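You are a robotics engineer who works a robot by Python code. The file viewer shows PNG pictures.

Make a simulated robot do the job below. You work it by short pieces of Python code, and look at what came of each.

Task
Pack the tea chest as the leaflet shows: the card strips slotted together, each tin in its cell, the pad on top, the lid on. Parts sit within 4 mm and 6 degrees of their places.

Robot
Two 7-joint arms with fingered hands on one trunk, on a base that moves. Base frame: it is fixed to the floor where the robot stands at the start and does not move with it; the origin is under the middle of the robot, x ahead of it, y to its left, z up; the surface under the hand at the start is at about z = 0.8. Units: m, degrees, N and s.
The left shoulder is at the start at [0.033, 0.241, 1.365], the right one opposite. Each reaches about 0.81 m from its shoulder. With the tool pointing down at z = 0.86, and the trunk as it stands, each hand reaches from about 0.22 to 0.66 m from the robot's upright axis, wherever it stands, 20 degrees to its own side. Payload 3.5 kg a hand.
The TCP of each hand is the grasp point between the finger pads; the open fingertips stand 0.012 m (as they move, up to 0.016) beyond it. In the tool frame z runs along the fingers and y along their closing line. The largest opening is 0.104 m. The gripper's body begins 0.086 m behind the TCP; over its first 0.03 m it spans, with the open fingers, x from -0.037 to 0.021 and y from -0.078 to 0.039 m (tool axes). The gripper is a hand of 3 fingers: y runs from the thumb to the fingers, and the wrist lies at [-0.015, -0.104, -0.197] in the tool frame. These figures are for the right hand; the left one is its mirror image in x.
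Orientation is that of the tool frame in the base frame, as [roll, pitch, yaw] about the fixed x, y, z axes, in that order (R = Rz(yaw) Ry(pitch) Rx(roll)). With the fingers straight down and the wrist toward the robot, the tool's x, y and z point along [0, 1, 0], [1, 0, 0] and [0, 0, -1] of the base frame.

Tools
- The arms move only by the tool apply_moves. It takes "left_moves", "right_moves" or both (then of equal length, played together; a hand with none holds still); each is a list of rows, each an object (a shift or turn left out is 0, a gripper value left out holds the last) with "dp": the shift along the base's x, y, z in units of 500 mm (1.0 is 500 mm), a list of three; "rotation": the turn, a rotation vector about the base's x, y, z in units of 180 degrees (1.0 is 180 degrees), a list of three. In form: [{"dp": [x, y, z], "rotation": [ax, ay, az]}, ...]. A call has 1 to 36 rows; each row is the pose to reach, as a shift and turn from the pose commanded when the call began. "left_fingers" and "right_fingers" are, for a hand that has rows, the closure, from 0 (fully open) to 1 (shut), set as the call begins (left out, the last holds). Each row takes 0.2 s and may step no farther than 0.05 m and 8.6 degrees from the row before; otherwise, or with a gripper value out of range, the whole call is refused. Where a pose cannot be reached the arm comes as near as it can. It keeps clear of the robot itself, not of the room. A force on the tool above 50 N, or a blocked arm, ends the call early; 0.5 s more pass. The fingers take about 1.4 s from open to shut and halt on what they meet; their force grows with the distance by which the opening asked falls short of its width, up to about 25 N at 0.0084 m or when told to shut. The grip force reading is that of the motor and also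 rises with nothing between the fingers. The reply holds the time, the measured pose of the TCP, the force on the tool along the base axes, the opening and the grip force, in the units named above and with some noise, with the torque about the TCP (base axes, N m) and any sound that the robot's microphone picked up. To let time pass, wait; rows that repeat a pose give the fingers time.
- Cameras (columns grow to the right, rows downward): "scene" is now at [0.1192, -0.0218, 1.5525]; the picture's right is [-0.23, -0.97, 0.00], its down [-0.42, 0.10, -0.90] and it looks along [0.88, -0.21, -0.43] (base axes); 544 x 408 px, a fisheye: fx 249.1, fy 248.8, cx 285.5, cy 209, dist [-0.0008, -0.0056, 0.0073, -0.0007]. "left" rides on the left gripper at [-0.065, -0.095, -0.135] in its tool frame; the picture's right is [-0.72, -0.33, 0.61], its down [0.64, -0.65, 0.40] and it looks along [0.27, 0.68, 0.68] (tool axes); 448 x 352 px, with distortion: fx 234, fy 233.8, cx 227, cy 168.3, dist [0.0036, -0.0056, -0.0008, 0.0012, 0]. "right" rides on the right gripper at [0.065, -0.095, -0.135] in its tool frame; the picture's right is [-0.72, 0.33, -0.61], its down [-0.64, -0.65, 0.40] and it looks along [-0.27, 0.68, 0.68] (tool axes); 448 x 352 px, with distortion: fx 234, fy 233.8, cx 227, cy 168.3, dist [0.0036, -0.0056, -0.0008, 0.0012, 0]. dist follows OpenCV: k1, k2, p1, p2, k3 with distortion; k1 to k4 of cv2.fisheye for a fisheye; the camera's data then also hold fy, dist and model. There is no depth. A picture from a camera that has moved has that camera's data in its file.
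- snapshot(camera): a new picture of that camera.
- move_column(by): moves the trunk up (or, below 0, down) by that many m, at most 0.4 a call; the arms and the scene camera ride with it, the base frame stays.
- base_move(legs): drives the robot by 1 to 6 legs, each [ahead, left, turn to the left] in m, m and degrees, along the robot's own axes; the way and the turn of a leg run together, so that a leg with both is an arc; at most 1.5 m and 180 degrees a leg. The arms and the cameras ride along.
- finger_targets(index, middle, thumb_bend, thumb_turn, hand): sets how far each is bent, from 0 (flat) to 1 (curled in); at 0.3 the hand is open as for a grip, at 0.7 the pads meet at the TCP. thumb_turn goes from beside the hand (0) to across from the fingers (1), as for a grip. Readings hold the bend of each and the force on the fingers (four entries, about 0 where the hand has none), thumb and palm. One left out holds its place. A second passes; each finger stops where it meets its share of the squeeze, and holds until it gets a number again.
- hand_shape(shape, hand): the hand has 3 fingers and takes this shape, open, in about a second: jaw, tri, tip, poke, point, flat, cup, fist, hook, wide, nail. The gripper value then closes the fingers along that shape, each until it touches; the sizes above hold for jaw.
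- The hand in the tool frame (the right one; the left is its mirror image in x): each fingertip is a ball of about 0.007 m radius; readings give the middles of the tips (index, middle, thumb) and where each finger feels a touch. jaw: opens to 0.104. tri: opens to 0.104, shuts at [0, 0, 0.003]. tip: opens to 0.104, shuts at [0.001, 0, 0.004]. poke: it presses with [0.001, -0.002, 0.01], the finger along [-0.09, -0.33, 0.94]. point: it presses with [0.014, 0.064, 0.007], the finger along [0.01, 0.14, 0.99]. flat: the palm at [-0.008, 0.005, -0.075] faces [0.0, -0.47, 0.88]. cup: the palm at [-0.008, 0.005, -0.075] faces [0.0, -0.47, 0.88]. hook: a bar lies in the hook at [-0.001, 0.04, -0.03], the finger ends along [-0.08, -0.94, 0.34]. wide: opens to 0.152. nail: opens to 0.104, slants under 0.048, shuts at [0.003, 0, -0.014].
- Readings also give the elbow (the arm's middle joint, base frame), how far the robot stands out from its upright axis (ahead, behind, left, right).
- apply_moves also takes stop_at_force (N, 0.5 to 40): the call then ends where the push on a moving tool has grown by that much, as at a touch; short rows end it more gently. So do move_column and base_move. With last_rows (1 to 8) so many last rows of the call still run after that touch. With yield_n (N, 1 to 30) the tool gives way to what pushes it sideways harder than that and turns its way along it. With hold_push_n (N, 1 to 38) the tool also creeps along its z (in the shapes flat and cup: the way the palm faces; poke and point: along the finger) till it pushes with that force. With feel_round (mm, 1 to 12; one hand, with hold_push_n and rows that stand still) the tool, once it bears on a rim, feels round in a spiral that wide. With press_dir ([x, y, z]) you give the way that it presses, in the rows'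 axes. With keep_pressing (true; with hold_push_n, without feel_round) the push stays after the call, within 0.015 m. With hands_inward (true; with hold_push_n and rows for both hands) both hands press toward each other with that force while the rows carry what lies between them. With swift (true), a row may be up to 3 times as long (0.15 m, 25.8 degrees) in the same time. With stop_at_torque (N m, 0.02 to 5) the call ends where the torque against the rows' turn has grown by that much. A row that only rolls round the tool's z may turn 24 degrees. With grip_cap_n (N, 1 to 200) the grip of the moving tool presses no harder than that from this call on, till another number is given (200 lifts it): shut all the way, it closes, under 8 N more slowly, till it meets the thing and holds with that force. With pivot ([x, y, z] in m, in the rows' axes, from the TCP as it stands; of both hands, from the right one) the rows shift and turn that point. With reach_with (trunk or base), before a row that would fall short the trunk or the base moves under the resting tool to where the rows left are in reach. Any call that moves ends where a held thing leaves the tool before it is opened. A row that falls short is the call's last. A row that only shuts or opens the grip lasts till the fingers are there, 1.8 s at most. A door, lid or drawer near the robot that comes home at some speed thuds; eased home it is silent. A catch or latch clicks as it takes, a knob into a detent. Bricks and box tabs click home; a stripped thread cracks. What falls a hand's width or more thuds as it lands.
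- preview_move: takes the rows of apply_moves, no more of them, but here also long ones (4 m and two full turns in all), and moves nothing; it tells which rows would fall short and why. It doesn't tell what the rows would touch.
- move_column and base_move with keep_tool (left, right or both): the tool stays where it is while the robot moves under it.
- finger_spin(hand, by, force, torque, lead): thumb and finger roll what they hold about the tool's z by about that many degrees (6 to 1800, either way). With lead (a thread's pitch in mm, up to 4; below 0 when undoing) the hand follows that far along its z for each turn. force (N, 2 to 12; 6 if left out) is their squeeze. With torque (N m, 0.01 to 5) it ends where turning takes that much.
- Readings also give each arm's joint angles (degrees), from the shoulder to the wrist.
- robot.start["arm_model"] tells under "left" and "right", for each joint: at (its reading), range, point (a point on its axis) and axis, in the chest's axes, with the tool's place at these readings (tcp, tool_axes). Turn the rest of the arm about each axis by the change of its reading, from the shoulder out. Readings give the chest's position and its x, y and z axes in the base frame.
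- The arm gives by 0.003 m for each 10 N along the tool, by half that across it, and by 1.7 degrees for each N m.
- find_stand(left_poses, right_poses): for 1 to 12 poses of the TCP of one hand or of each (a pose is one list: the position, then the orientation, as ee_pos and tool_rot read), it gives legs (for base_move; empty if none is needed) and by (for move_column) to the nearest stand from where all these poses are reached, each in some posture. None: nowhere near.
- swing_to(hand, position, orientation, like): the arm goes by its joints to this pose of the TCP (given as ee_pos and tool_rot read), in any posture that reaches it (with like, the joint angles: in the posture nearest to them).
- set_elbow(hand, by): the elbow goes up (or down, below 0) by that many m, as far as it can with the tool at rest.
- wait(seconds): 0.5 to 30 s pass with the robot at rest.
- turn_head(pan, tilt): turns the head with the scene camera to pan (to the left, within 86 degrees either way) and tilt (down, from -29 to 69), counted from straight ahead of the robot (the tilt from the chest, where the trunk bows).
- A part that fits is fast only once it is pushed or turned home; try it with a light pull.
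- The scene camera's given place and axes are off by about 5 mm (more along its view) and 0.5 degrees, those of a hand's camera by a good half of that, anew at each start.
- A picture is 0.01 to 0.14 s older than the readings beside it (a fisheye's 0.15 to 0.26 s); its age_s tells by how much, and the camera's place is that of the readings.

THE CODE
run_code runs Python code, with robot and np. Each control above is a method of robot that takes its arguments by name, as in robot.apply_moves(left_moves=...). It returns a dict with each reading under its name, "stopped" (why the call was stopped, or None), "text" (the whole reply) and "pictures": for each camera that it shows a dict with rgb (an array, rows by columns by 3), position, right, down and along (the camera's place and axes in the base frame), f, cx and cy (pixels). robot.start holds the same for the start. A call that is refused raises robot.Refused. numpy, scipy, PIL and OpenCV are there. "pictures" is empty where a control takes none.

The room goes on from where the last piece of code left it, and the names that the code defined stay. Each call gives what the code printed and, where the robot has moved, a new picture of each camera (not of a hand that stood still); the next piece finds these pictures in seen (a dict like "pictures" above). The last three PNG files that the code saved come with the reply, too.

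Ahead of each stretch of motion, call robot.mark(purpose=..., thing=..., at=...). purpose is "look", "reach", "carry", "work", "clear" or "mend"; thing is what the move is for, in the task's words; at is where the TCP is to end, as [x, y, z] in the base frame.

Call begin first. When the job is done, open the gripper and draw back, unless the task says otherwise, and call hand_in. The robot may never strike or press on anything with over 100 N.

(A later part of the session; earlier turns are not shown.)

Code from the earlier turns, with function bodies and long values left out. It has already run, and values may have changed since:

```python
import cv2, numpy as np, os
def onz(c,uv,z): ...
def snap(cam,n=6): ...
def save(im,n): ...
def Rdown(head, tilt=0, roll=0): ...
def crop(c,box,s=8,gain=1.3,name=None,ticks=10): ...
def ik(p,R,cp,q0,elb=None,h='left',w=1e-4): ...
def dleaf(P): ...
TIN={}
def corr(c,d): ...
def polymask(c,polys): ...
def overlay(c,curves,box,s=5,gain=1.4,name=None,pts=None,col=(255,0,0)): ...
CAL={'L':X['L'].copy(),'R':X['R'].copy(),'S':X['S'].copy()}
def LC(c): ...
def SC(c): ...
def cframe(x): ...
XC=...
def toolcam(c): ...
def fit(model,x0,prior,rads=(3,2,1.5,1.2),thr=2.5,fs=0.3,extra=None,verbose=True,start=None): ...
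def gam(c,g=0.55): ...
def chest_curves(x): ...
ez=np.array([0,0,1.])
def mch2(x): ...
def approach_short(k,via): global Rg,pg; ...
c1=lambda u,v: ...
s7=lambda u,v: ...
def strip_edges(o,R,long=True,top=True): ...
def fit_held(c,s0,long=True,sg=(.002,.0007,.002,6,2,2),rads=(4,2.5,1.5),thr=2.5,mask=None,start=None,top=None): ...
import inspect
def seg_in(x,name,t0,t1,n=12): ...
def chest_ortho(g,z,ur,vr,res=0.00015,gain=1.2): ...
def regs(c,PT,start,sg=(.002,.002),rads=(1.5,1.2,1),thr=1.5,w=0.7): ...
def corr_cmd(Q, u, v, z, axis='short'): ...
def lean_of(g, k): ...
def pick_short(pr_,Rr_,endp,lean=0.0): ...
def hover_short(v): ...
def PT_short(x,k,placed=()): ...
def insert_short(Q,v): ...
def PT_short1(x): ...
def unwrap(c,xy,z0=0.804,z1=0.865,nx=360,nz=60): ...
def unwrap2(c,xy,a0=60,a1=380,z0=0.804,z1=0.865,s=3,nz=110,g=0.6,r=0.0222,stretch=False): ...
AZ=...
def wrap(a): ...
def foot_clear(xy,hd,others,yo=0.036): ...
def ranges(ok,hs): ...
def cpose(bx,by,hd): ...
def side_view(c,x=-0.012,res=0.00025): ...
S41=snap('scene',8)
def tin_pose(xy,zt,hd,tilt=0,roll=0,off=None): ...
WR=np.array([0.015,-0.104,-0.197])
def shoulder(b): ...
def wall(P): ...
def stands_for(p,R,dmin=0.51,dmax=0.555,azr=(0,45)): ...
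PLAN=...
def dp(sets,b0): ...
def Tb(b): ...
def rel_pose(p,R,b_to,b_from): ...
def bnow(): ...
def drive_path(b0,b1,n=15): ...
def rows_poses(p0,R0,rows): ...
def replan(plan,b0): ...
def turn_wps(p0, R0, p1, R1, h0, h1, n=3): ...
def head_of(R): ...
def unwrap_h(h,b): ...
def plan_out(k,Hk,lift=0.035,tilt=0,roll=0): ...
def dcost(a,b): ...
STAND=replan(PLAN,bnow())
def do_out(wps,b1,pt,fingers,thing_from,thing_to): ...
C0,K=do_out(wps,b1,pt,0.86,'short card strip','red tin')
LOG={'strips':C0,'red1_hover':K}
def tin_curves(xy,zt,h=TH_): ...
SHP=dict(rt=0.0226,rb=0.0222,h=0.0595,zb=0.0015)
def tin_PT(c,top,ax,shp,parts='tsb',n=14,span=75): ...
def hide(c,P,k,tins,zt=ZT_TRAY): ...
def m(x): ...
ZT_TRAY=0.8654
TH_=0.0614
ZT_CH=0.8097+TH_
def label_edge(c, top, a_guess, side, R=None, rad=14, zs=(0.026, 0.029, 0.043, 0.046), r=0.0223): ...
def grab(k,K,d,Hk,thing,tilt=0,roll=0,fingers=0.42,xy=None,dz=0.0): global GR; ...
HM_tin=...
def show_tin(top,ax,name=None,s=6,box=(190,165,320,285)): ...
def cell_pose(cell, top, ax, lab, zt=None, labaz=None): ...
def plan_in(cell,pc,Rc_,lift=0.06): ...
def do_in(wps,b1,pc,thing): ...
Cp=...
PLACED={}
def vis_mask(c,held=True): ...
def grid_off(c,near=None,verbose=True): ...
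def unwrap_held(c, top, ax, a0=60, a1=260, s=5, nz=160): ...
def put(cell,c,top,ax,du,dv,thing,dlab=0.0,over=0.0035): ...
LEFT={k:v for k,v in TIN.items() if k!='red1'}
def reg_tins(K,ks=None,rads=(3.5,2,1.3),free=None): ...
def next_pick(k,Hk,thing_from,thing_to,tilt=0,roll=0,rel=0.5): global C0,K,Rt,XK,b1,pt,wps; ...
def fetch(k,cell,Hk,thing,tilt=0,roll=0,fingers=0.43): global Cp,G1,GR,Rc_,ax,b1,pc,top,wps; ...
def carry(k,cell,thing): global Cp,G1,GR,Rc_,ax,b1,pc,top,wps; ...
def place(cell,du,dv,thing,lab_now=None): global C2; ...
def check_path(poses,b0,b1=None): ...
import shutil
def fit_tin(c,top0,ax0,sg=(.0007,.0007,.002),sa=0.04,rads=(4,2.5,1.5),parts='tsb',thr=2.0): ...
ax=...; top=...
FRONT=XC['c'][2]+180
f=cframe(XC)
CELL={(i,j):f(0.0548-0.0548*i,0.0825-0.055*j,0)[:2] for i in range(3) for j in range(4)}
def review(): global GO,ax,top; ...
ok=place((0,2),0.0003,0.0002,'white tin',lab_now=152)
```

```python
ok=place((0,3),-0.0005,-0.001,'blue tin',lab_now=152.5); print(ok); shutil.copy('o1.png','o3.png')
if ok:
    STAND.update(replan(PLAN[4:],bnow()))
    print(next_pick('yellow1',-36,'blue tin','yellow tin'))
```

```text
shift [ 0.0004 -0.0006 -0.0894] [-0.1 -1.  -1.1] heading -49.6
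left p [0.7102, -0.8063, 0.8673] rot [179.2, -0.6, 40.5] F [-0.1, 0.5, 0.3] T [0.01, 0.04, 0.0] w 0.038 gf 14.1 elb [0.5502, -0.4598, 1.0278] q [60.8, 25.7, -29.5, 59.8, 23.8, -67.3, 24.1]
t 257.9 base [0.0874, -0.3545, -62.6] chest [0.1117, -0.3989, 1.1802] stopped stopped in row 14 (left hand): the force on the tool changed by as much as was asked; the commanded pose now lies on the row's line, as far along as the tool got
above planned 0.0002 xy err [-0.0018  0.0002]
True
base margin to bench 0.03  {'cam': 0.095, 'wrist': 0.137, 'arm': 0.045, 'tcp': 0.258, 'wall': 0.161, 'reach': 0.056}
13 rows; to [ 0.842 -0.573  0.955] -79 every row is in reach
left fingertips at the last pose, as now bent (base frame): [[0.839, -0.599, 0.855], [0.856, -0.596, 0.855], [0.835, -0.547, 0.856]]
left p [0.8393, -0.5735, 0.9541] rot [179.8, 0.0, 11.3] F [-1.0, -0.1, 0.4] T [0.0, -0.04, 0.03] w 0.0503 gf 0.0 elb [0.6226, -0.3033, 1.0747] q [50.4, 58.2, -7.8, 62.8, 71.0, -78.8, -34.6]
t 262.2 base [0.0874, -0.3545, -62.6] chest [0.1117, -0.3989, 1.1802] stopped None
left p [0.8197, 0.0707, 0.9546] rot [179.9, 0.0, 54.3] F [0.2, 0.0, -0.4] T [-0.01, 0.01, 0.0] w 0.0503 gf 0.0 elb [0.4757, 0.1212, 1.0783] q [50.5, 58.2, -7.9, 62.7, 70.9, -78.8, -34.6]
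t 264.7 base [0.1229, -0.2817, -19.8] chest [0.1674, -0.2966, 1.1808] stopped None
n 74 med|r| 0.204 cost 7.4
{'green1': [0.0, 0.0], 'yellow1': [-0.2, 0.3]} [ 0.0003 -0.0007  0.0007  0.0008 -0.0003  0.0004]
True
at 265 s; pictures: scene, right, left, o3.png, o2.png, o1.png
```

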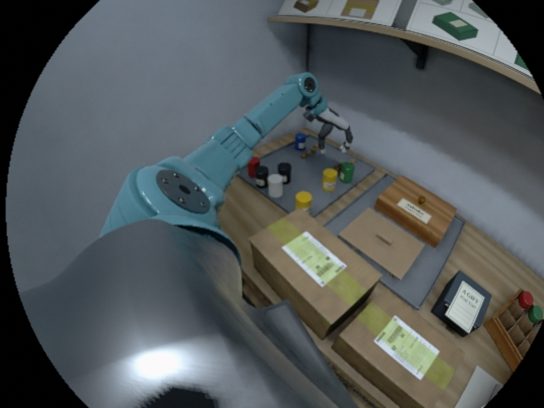

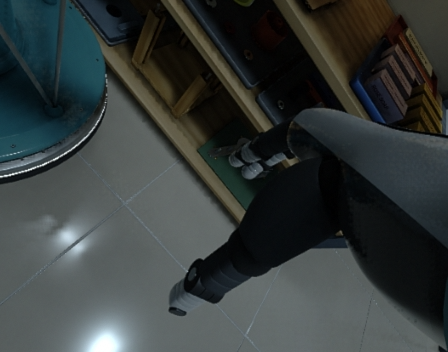

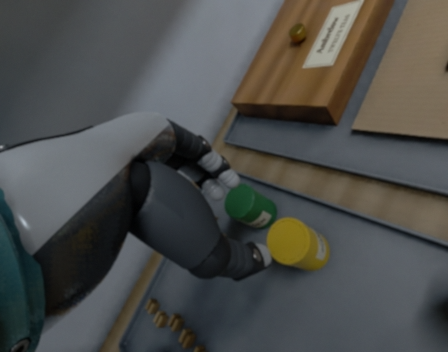

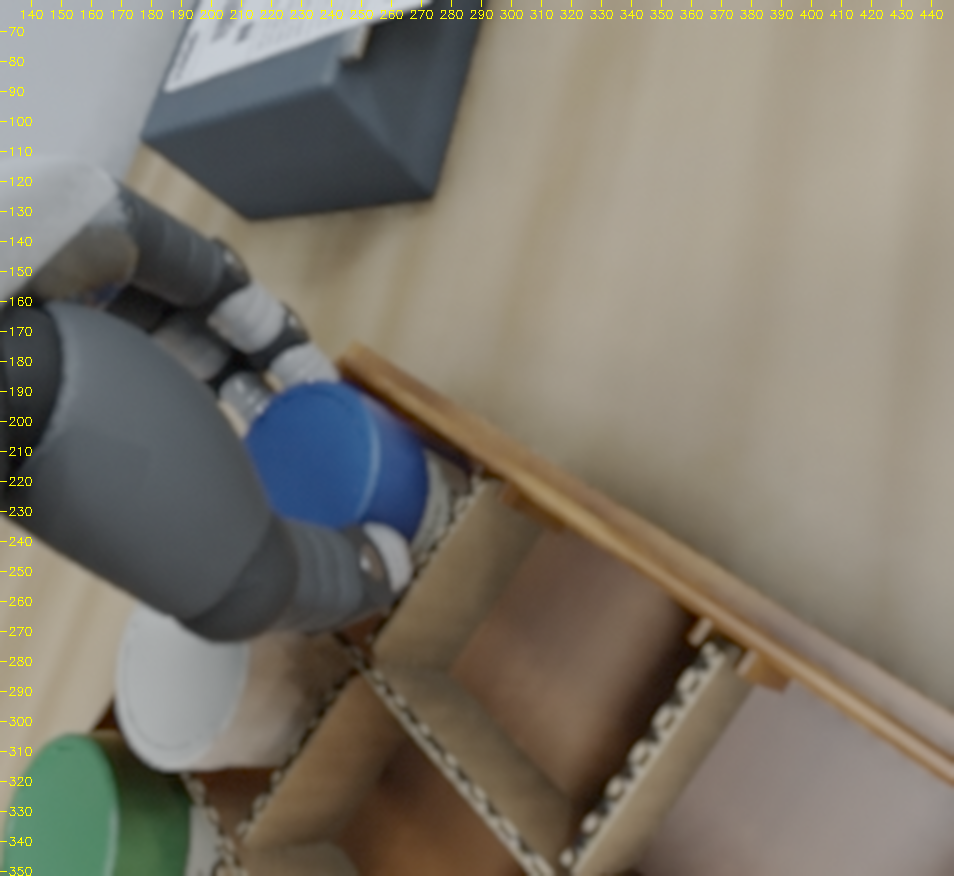

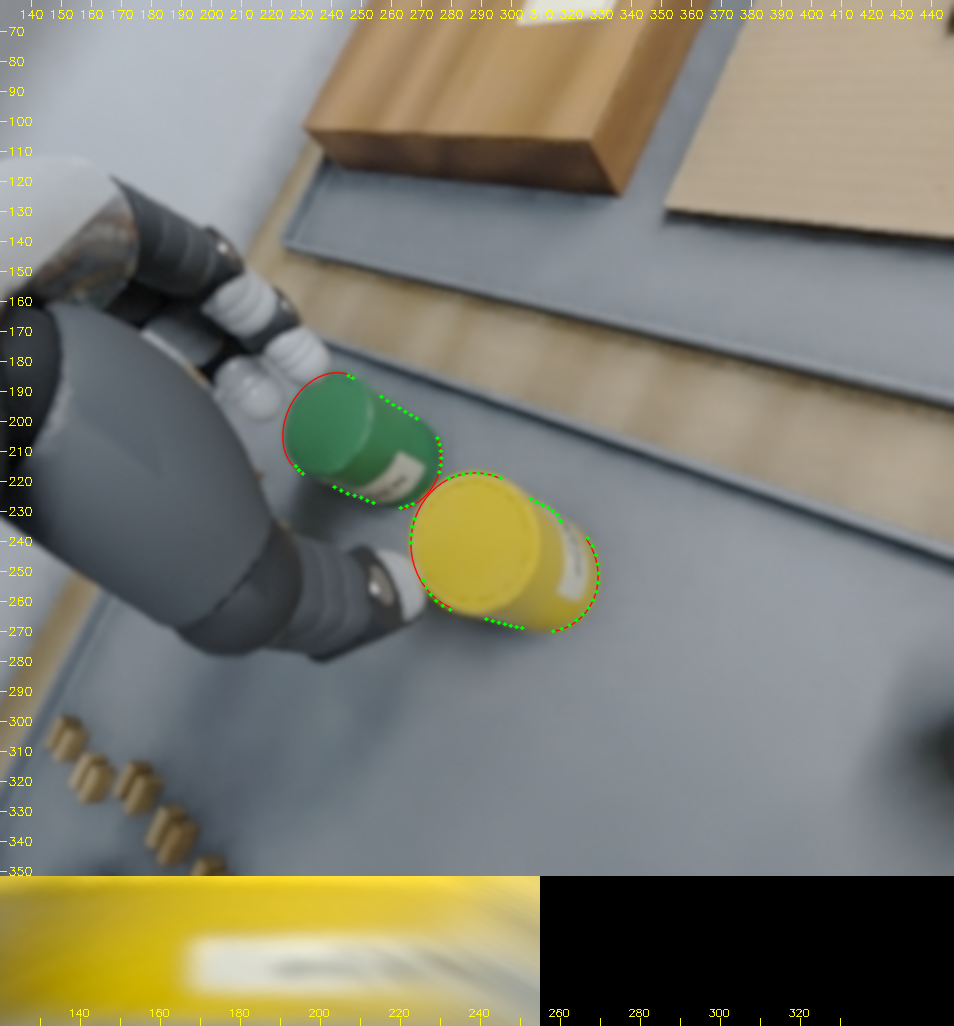

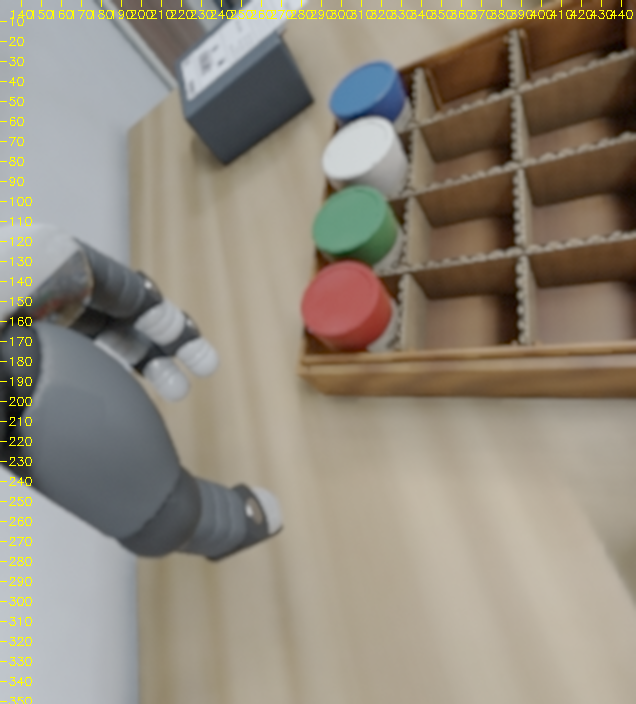

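```python
def arm_pts(s,w,phi):
    d=np.linalg.norm(w-s); a=(w-s)/d; t=(0.303**2-0.28**2+d*d)/(2*d); rr_=np.sqrt(max(0.303**2-t*t,0))
    lf=np.cross(ez,a); lf/=np.linalg.norm(lf); dn=np.cross(lf,a); dn*=-np.sign(dn[2])
    e=s+a*t+rr_*(np.cos(np.radians(phi))*dn+np.sin(np.radians(phi))*lf); return np.vstack([np.linspace(s,e,8),np.linspace(e,w,10)])
def arm_leaf(s,w): return min(dleaf(arm_pts(s,w,ph_)).min() for ph_ in(30,60))
def stands_for(p,R,dmin=0.51,dmax=0.555,azr=(0,45)):
    w=p+R.apply(WR); out=[]
    for by in np.arange(-0.58,0.13,0.01):
        for hd in np.arange(-90,1,2.5):
            for back in (0,0.02,0.04):
                b=(0.14+0.085*by-back,by,hd); s=shoulder(b); d=np.linalg.norm(w-s); az=wrap(np.degrees(np.arctan2(*(w-s)[1::-1]))-hd)
                if dmin<=d<=dmax and azr[0]<=az<=azr[1]:
                    if w[1]<-0.3 and min(arm_leaf(s,w),arm_leaf(s,w+ez*0.045),arm_leaf(s,w+ez*0.09))<0.085: continue
                    out.append((*b,d,az))
    return np.array(out)
src=inspect.getsource(check_path).replace("arm=dleaf(np.linspace(s,w,15)).min()","arm=arm_leaf(s,w)"); exec(src)
print(arm_leaf(shoulder((0.0874,-0.3545,-62.6)),np.array([0.7102,-0.8063,0.8673])+Rdown(-49.6).apply(WR)))
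for k,cell,Hp in PLAN[4:]:
    S=stands_for(*tin_pose(CELL[cell],ZT_CH,Hp),dmin=0.47,dmax=0.545,azr=(5,45)); print(cell,Hp,len(S),S[np.argmax(S[:,1])].round(2) if len(S) else '')
g=LC(gam(LOG['blue1_before']))
sc=snap('scene',4); print(onz(SC(S41),(333,196),1.068) if False else '')
print(np.round(label_edge(corr(K,CAL['L']+XK['d']),np.r_[XK['yellow1'],ZT_TRAY],167,-1,zs=(0.029,0.032,0.04,0.043)),1))
```

```text
0.06443040359363994
(1, 0) -110 624 [  0.13  -0.17 -82.5    0.54  44.27]
(1, 1) -80 865 [  0.13  -0.1  -90.     0.54  40.07]
(1, 2) -167 0 
(1, 3) -80 218 [  0.13  -0.16 -90.     0.54  33.54]
(2, 0) -100 1055 [  0.14  -0.03 -90.     0.54  40.75]

[167.4 -11.6   4.6]
at 265 s; pictures: none, as the robot has not moved
```

```python
for Hp,tilt in((-160,0),(-163,-4)):
    p,R=tin_pose(CELL[(1,2)],ZT_CH,Hp,tilt); w=p+R.apply(WR); best=[]
    for by in np.arange(-0.58,-0.2,0.01):
        for hd in np.arange(-90,-40,5):
            b=(0.14+0.085*by,by,hd); s=shoulder(b); d=np.linalg.norm(w-s); az=wrap(np.degrees(np.arctan2(*(w-s)[1::-1]))-hd)
            if d<0.555 and az<48: best.append((min(dleaf(arm_pts(s,w+ez*z,35)).min() for z in(0,.045,.09)),min(dleaf(arm_pts(s,w+ez*z,50)).min() for z in(0,.045,.09)),*b,d,az))
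    best.sort(reverse=True); print(Hp,tilt,w.round(3)); print(np.round(best[:3],3))
hs=np.arange(-130,181,2)
oth=[v for j,v in LEFT.items() if j not in('red2','black1','yellow1')]
print(ranges([foot_clear(TIN['red2'],h,oth,0.0355)>0.003 for h in hs],hs))
for Hk in(112,):
    p,R=tin_pose(TIN['red2'],ZT_TRAY,Hk); w=p+R.apply(WR)
    for b in((0.12,-0.22,-10),(0.12,-0.3,-15),(0.11,-0.3,-25)):
        s=shoulder(b); print(b,np.linalg.norm(w-s).round(3),wrap(np.degrees(np.arctan2(*(w-s)[1::-1]))-b[2]).round())
        for el in(1.0,1.04):
            q,e1,e2,pts=ik(p,R,cpose(*b),np.array([45,50,-10,60,-10,-90,110.]),elb=el); print('  ',q.round(),round(e1,4),round(e2,1),pts[3].round(3))
```

```text
-160 0 [ 0.792 -0.705  1.063]
[[  0.104   0.118   0.109  -0.37  -75.      0.554  37.892]
 [  0.104   0.119   0.11   -0.35  -80.      0.553  43.047]
 [  0.103   0.118   0.108  -0.38  -75.      0.549  38.799]]
-163 -4 [ 0.78  -0.714  1.069]
[[  0.103   0.117   0.111  -0.34  -80.      0.553  40.606]
 [  0.103   0.117   0.109  -0.36  -75.      0.554  35.457]
 [  0.102   0.117   0.109  -0.37  -75.      0.549  36.335]]
[-68,40] [96,180]
(0.12, -0.22, -10) 0.55 32.0
   [  56.   29.   13.   50.  -28. -103.   85.] 0.0 0.0 [0.467 0.118 1.022]
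   [  56.   40.  -13.   50.   -1. -106.   97.] 0.0 0.0 [0.455 0.158 1.04 ]
(0.12, -0.3, -15) 0.574 47.0
   [ 61.  42.  20.  32. -30. -89.  81.] 0.0002 0.0 [0.489 0.066 1.065]
   [ 60.  44.  14.  31. -24. -89.  83.] 0.0001 0.0 [0.486 0.071 1.066]
(0.11, -0.3, -25) 0.568 60.0
   [ 47.  50.  37.  38. -29. -89.  77.] 0.0001 0.0 [0.497 0.053 1.051]
   [ 44.  53.  28.  37. -18. -91.  80.] 0.0 0.0 [0.49  0.064 1.054]
at 265 s; pictures: none, as the robot has not moved
```

```python
PLAN=[('yellow1',(1,0),-116),('black1',(1,1),-80),('red2',(1,2),-163),('yellow2',(1,3),-80),('blue2',(2,0),-100)]
SCACHE={}
def replan(plan,b0,skip_first=False):
    sets=[]
    for k,cell,Hp in plan:
        Hk=round(wrap(Hp+AZ[k]-FRONT))
        if (k,Hk) not in SCACHE: SCACHE[k,Hk]=stands_for(*tin_pose(TIN[k],ZT_TRAY,Hk),dmin=0.505,dmax=0.545)
        if (cell,Hp) not in SCACHE: SCACHE[cell,Hp]=stands_for(*tin_pose(CELL[cell],ZT_CH,Hp),dmin=0.49,dmax=0.555 if Hp<-150 else 0.54,azr=(10,45))
        sets+=[(k,Hk,SCACHE[k,Hk]),(cell,Hp,SCACHE[cell,Hp])]
    if skip_first: sets=sets[1:]
    S=dp(sets,b0); out={s[0]:b[:3] for s,b in zip(sets,S)}; print({k:v.round(2).tolist() for k,v in out.items()}); return out
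STAND.update(replan(PLAN,bnow(),True)); AZ['yellow1']=231.3
src=inspect.getsource(plan_in).replace("o['arm']>0.085","o['arm']>0.08"); exec(src)
print(fetch('yellow1',(1,0),-36,'yellow tin'))
```

```text
{(1, 0): [0.11, -0.32, -60.0], 'black1': [0.1, -0.18, -15.0], (1, 1): [0.1, -0.29, -55.0], 'red2': [0.08, -0.24, -10.0], (1, 2): [0.1, -0.43, -65.0], 'yellow2': [0.06, -0.49, -10.0], (1, 3): [0.09, -0.32, -67.5], 'blue2': [0.13, 0.06, -35.0], (2, 0): [0.13, -0.11, -72.5]}
Traceback (most recent call last):
  File "code130", line 13, in <module>
    src=inspect.getsource(plan_in).replace("o['arm']>0.085","o['arm']>0.08"); exec(src)
        ~~~~~~~~~~~~~~~~~^^^^^^^^^
OSError: could not get source code
at 265 s; pictures: none, as the robot has not moved
```

```python
print(fetch('yellow1',(1,0),-36,'yellow tin'))
```

```text
foot clearance 0.0047 shift [-0.0006 -0.0001 -0.0927] -0.3
left p [0.8191, 0.0712, 0.86] rot [179.9, 0.2, 53.9] F [0.2, 0.7, 0.3] T [0.01, 0.0, 0.01] w 0.0591 gf 0.1 elb [0.4674, 0.1064, 1.0428] q [42.9, 53.2, -6.7, 56.1, 71.2, -68.9, -42.7]
t 266.5 base [0.1229, -0.2816, -19.8] chest [0.1674, -0.2962, 1.1809] stopped None
0.0389 [[-0.0052, 0.0263, 0.0038], [0.0112, 0.0257, 0.0046], [0.0001, -0.0289, 0.0031]] [6.6, 3.4, 0.0, 0.0, 9.5, 0.0] [-0.1, 0.5, -0.2]
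place heading -116.0
base margin to bench 0.022  {'cam': 0.207, 'wrist': 0.288, 'arm': 0.22, 'tcp': 0.246, 'wall': 0.209, 'reach': 0.05}
13 rows; to [ 0.804 -0.114  0.955] -76 min x by the cartons 0.777 every row is in reach
left p [0.8026, -0.1137, 0.9529] rot [-179.9, 0.2, 14.2] F [0.8, 0.6, -0.6] T [0.01, 0.0, 0.03] w 0.0382 gf 14.3 elb [0.5296, 0.0342, 1.0703] q [64.6, 40.9, -19.5, 60.5, 74.2, -92.1, -55.6]
t 270.8 base [0.1229, -0.2816, -19.8] chest [0.1674, -0.2962, 1.1808] stopped None
[8.3, 4.8, 0.0, 0.0, 13.2, 0.0] 0.0382
left p [0.7418, -0.6411, 0.9538] rot [179.8, -0.1, -26.2] F [0.3, -0.3, 0.1] T [0.0, 0.0, 0.01] w 0.0383 gf 9.9 elb [0.6261, -0.3486, 1.0679] q [64.4, 41.0, -19.3, 60.6, 74.3, -91.9, -55.7]
t 273.1 base [0.1131, -0.3207, -60.3] chest [0.1398, -0.3645, 1.1797] stopped None
tin top [ 0.0025 -0.0011 -0.0024] dr 0.0007 tilt [ 0.2 -0.1] sd [0.5 0.7] bottom [ 0.0023 -0.0009  0.059 ] n 36 rms 0.28
u [(-28, 82, 0.9), (-28, 28, 1.0), (-28, -28, 1.1)]
v [(55, -55, -0.7), (0, -55, -1.2)]
grid [np.float64(0.001), np.float64(-0.001)]
True
at 273 s; pictures: scene, right, left, o1.png
```

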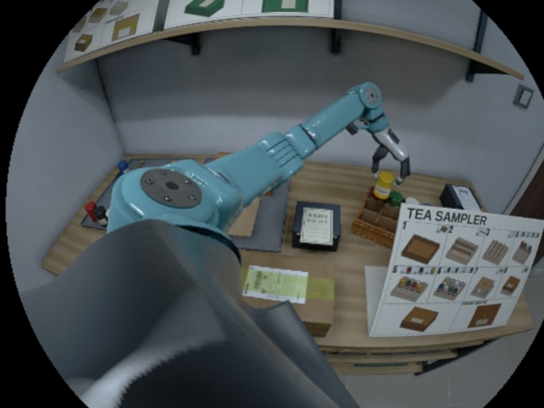

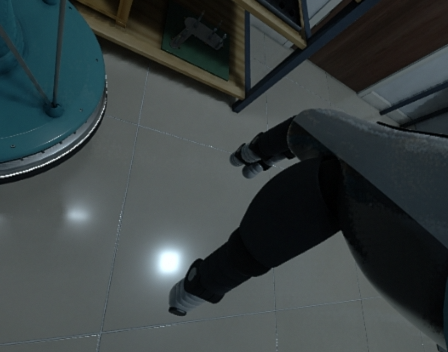

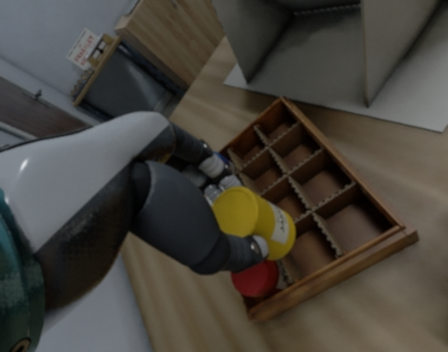

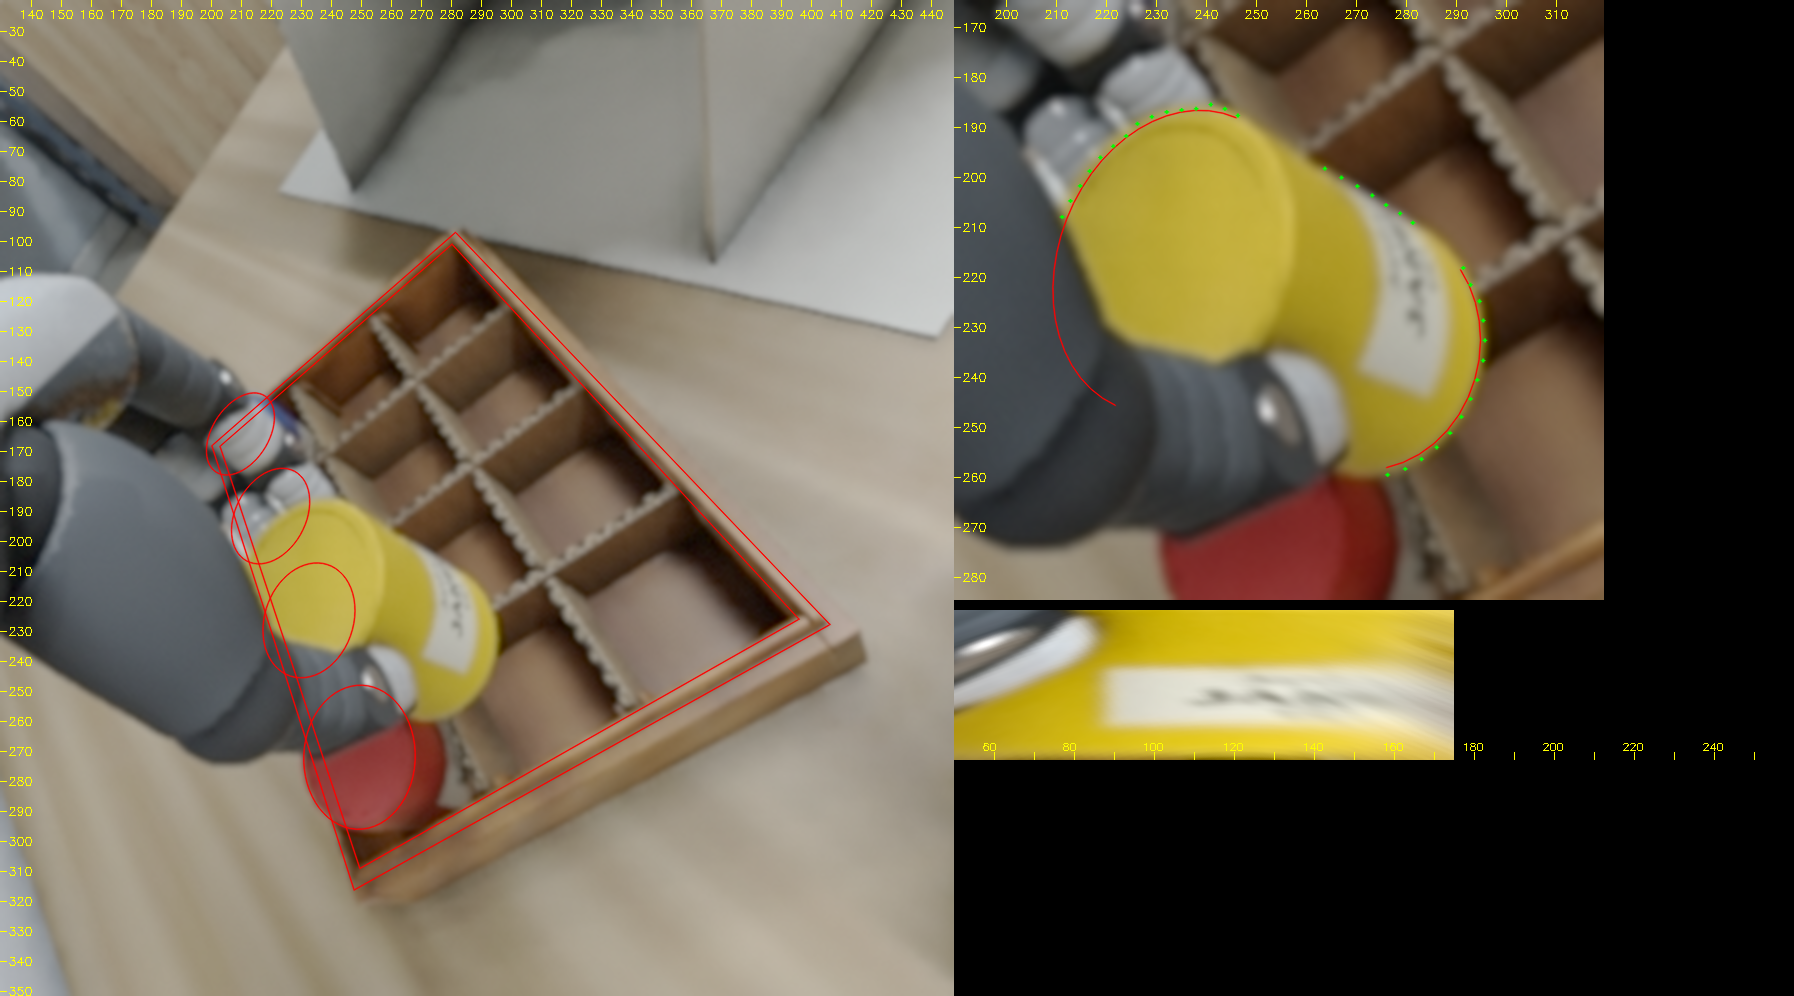

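```python
ok=place((1,0),0.0007,-0.0006,'yellow tin',lab_now=151.5); print(ok); shutil.copy('o1.png','o3.png')
if ok:
    STAND.update(replan(PLAN[1:],bnow()))
    print(next_pick('black1',-55,'yellow tin','black tin'))
```

```text
shift [-0.0003  0.0084 -0.085 ] [ 0.3 -0.3 -0.1] heading -116.5
left p [0.7406, -0.6334, 0.8661] rot [-179.9, -0.1, -26.3] F [-0.2, 0.3, 1.0] T [0.02, -0.01, 0.03] w 0.0386 gf 11.1 elb [0.6132, -0.3397, 1.0336] q [55.3, 39.6, -18.4, 57.3, 73.8, -83.5, -63.1]
t 277.6 base [0.1131, -0.3208, -60.3] chest [0.1396, -0.3648, 1.1797] stopped None
above planned -0.0027 xy err [-0.0009 -0.0007]
False
at 278 s; pictures: scene, left, o1.png, o3.png
```

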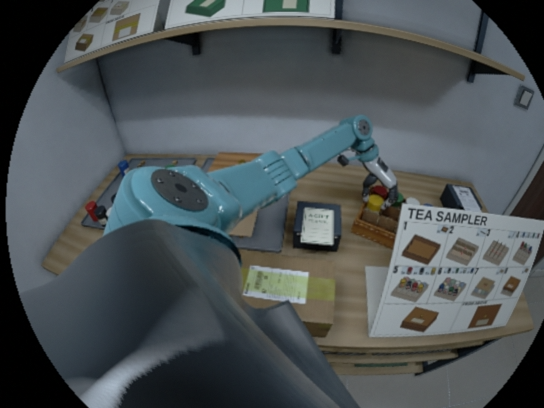

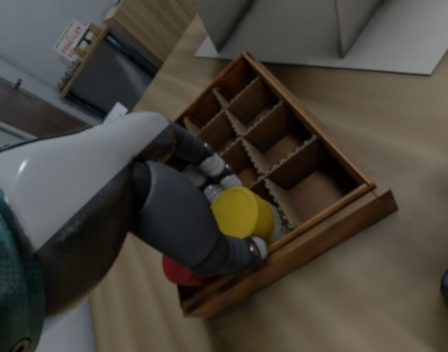

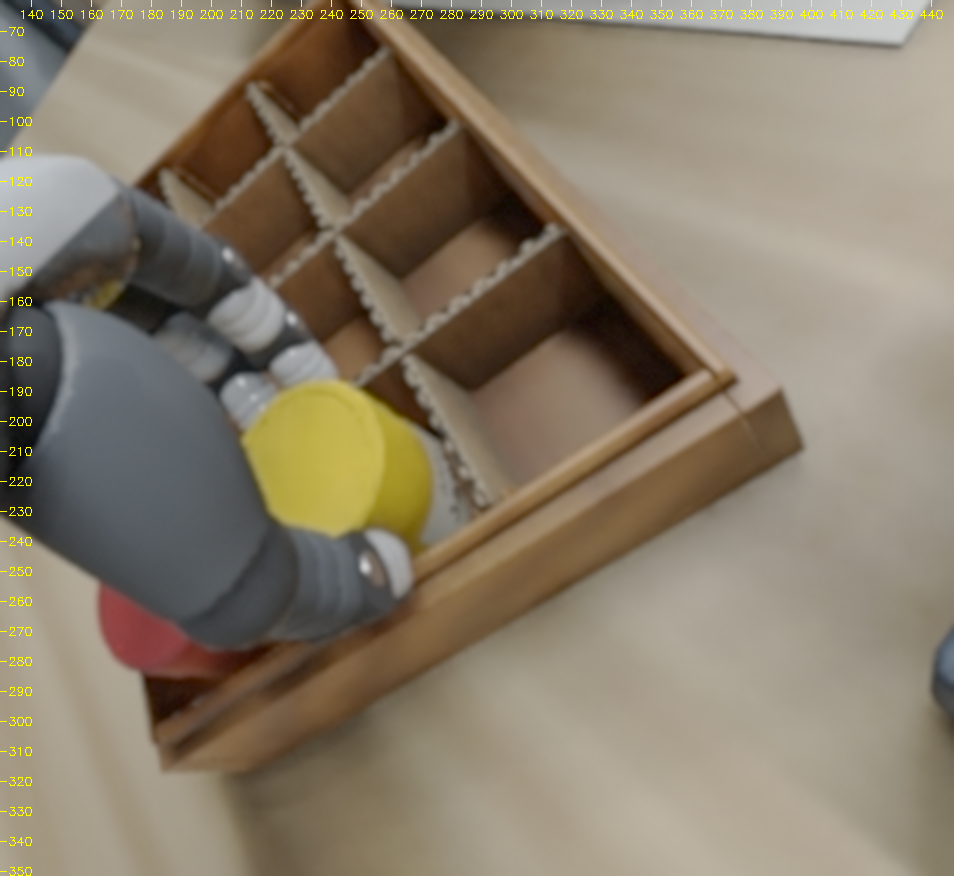

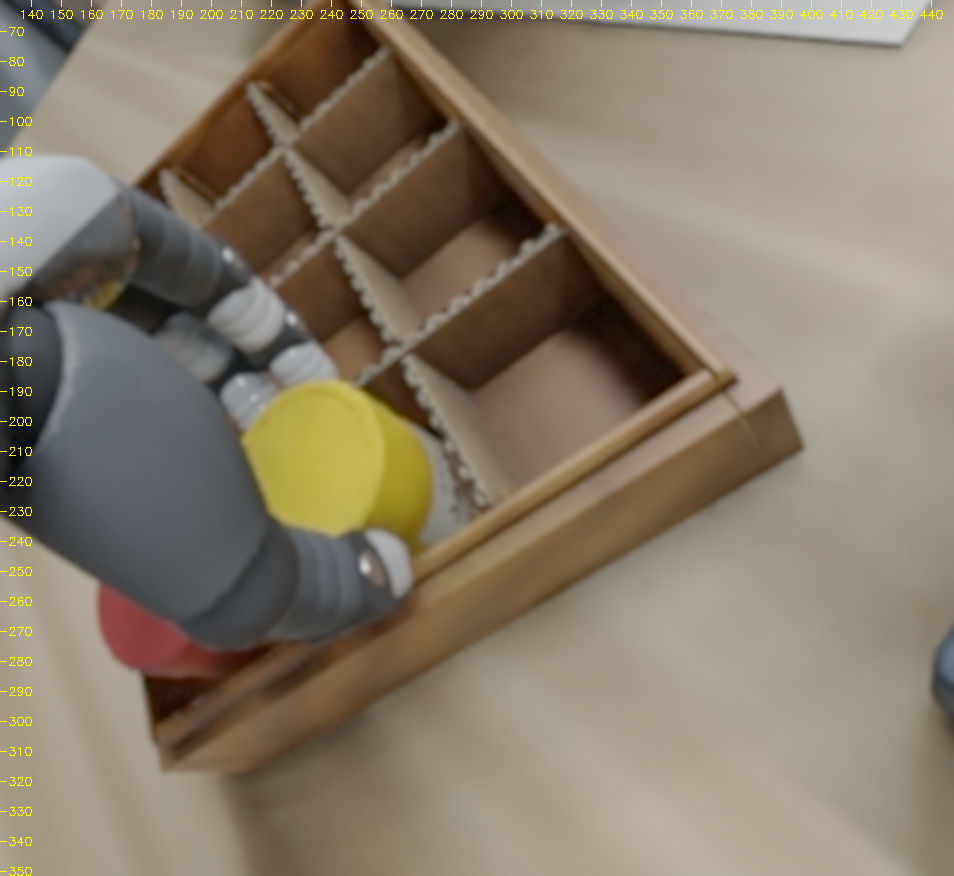

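```python
PLACED[(1,0)]='yellow1'; put.__defaults__=(0.0,0.005)
STAND.update(replan(PLAN[1:],bnow()))
print(next_pick('black1',-55,'yellow tin','black tin'))
cK=corr(K,CAL['L']+XK['d'])
save(np.vstack([unwrap2(cK,XK.get('white1',TIN['white1']),a0=20,a1=260,s=4,nz=150,stretch=True,r=0.0223,z1=ZT_TRAY),np.pad(crop(gam(K),(310,90,448,260),6,1.2),((0,0),(0,960-828),(0,0)))]),'o3.png')
```

```text
{'black1': [0.1, -0.18, -15.0], (1, 1): [0.1, -0.29, -55.0], 'red2': [0.08, -0.24, -10.0], (1, 2): [0.1, -0.43, -65.0], 'yellow2': [0.06, -0.49, -10.0], (1, 3): [0.09, -0.32, -67.5], 'blue2': [0.13, 0.06, -35.0], (2, 0): [0.13, -0.11, -72.5]}
base margin to bench 0.024  {'cam': 0.211, 'wrist': 0.276, 'arm': 0.215, 'tcp': 0.274, 'wall': 0.164, 'reach': 0.049}
9 rows; to [ 0.836 -0.506  0.955] -100 every row is in reach
left fingertips at the last pose, as now bent (base frame): [[0.824, -0.529, 0.856], [0.841, -0.532, 0.856], [0.84, -0.477, 0.857]]
left p [0.8364, -0.5068, 0.9555] rot [179.6, 0.3, -10.6] F [-1.3, -0.2, 0.5] T [0.02, 0.02, -0.03] w 0.0517 gf 0.0 elb [0.6457, -0.2605, 1.079] q [52.8, 56.9, -7.3, 59.7, 79.3, -90.6, -57.1]
t 281.0 base [0.1131, -0.3208, -60.3] chest [0.1398, -0.3649, 1.1797] stopped None
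left p [0.744, 0.2028, 0.9555] rot [179.9, 0.2, 35.2] F [-0.2, 0.1, -0.3] T [0.0, -0.04, -0.01] w 0.0517 gf 0.1 elb [0.431, 0.2399, 1.0768] q [52.3, 57.1, -7.1, 60.4, 79.2, -90.3, -56.4]
t 283.6 base [0.1019, -0.18, -14.9] chest [0.1547, -0.1954, 1.1809] stopped None
n 259 med|r| 0.261 cost 37.9
{'green1': [-0.2, 0.4], 'white1': [0.3, -0.2], 'blue2': [0.5, 0.3], 'yellow2': [-0.3, -0.0], 'black1': [-0.1, 0.5], 'black2': [-0.2, -0.8]} [-0.     -0.0009 -0.0001  0.0012  0.0026  0.0008]
True
at 284 s; pictures: scene, right, left, o2.png, o1.png, o3.png
```

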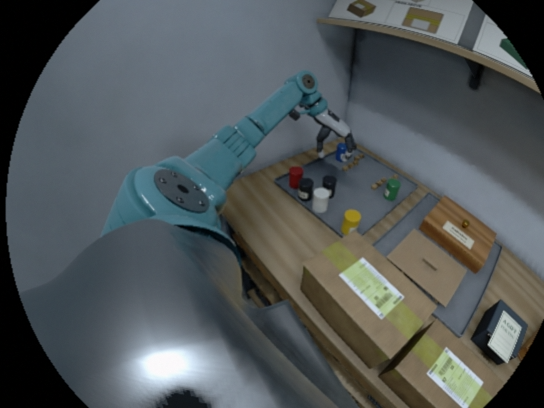

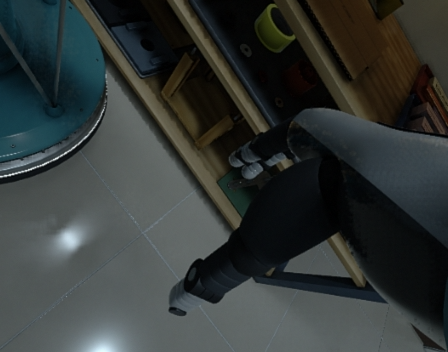

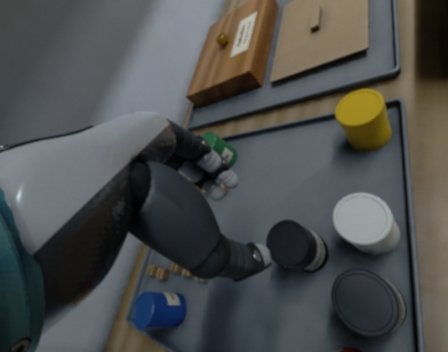

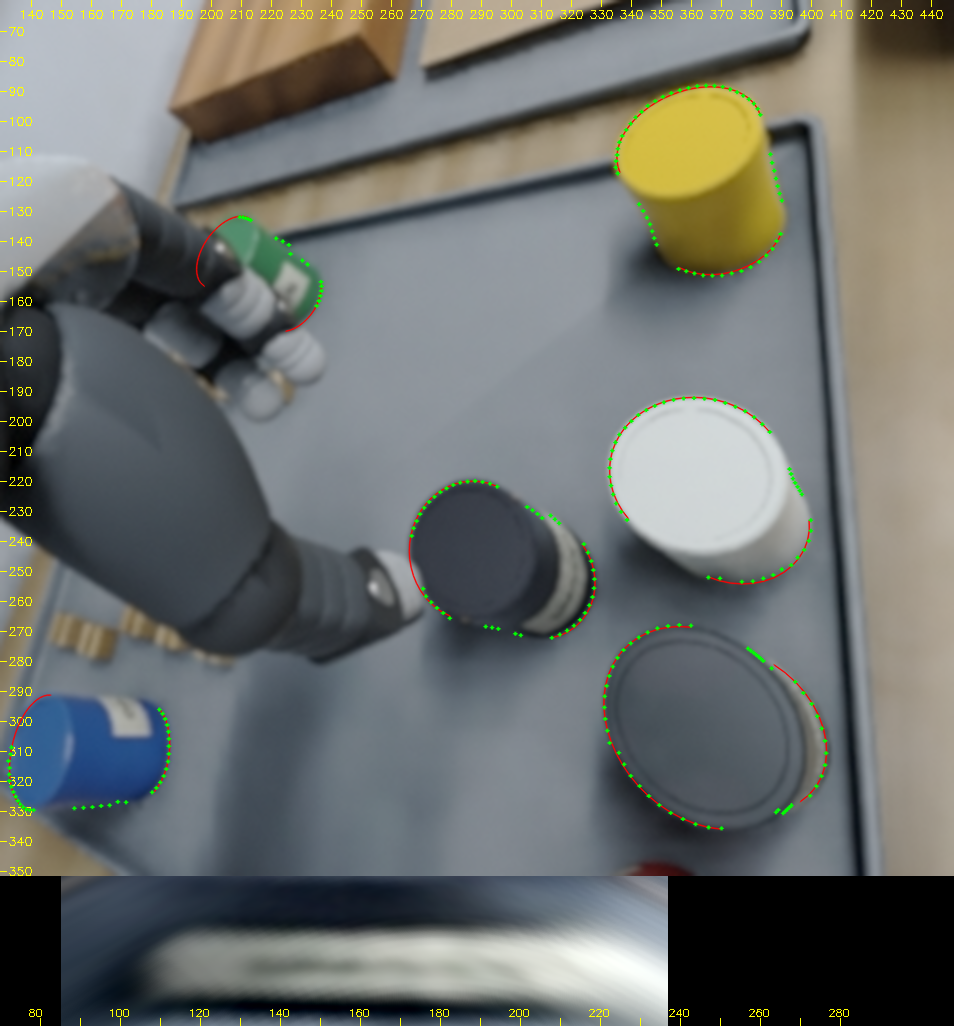

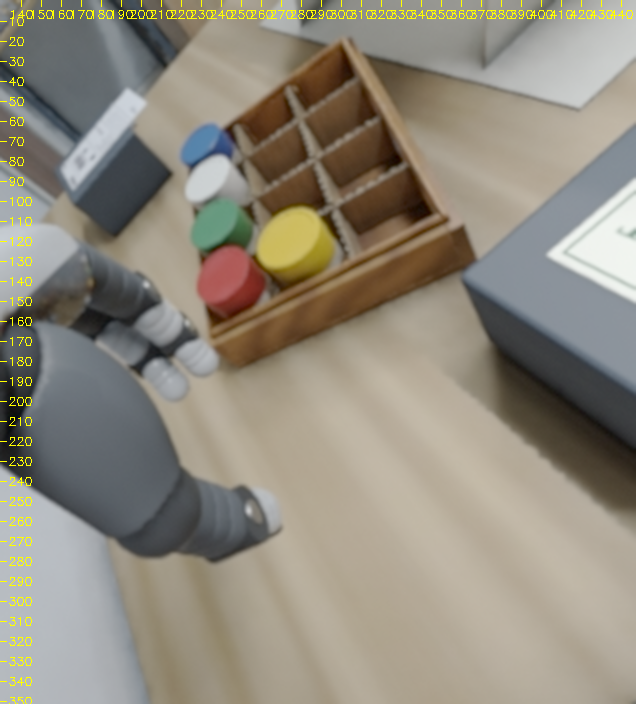

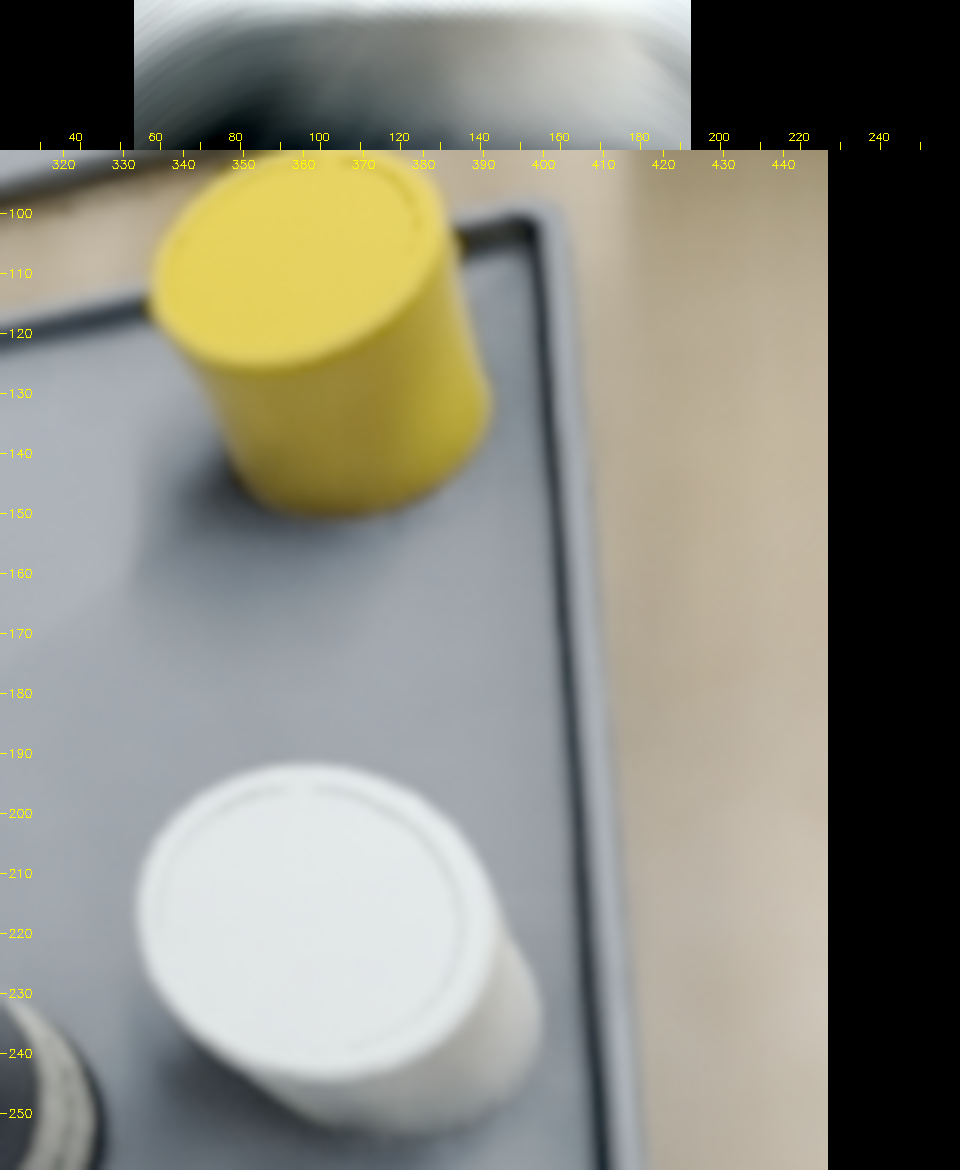

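```python
AZ['black1']=175; AZ['white1']=4
print(fetch('black1',(1,1),-57,'black tin'))
```

```text
foot clearance 0.0082 shift [ 0.0007  0.0024 -0.0952] -2.0
left p [0.7447, 0.206, 0.8597] rot [179.8, -0.3, 33.2] F [-0.8, 0.3, -0.2] T [0.0, 0.02, 0.02] w 0.058 gf 0.2 elb [0.4272, 0.2247, 1.0475] q [46.5, 52.1, -7.0, 50.9, 78.5, -82.1, -68.8]
t 285.4 base [0.1019, -0.1798, -14.9] chest [0.1546, -0.195, 1.181] stopped None
0.0385 [[-0.0069, 0.0255, 0.0038], [0.0103, 0.0257, 0.0039], [0.0008, -0.0278, 0.0031]] [8.6, 4.7, 0.0, 0.1, 13.2, 0.0] [-0.3, -0.2, 0.3]
place heading -80.7
base margin to bench 0.042  {'cam': 0.113, 'wrist': 0.205, 'arm': 0.163, 'tcp': 0.226, 'wall': 0.16, 'reach': 0.035}
17 rows; to [ 0.828 -0.08   0.955] -41 min x by the cartons 0.78 every row is in reach
left p [0.8276, -0.0805, 0.9547] rot [-179.9, -0.1, 49.6] F [0.1, -0.2, -1.1] T [-0.01, 0.0, 0.03] w 0.039 gf 13.3 elb [0.5061, 0.0906, 1.0612] q [67.8, 26.6, -25.4, 63.6, 49.0, -78.2, -15.5]
t 291.0 base [0.1019, -0.1798, -14.9] chest [0.1546, -0.1951, 1.1809] stopped None
[9.1, 5.1, 0.0, 0.0, 13.4, 0.0] 0.039
left p [0.7103, -0.6832, 0.9541] rot [-180.0, -0.1, 8.9] F [0.3, 0.5, -0.6] T [0.06, 0.0, 0.02] w 0.0392 gf 14.1 elb [0.5773, -0.3455, 1.0551] q [67.7, 26.6, -25.4, 63.7, 49.0, -78.2, -15.5]
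t 293.4 base [0.0956, -0.2885, -55.5] chest [0.127, -0.3324, 1.1808] stopped None
tin top [ 0.0023 -0.0006 -0.0036] dr 0.0001 tilt [ 1.4 -0.6] sd [0.5 0.7] bottom [0.0008 0.0001 0.0578] n 34 rms 0.45
u [(-28, 82, 0.4), (-28, 28, 0.4), (-28, -28, 0.7), (-28, -82, 0.7)]
v [(55, -55, 0.2), (0, -55, 0.2), (-55, 0, -0.3), (-55, -55, -0.2)]
grid [np.float64(0.0005), np.float64(-0.0)]
True
at 293 s; pictures: scene, right, left, o1.png
```

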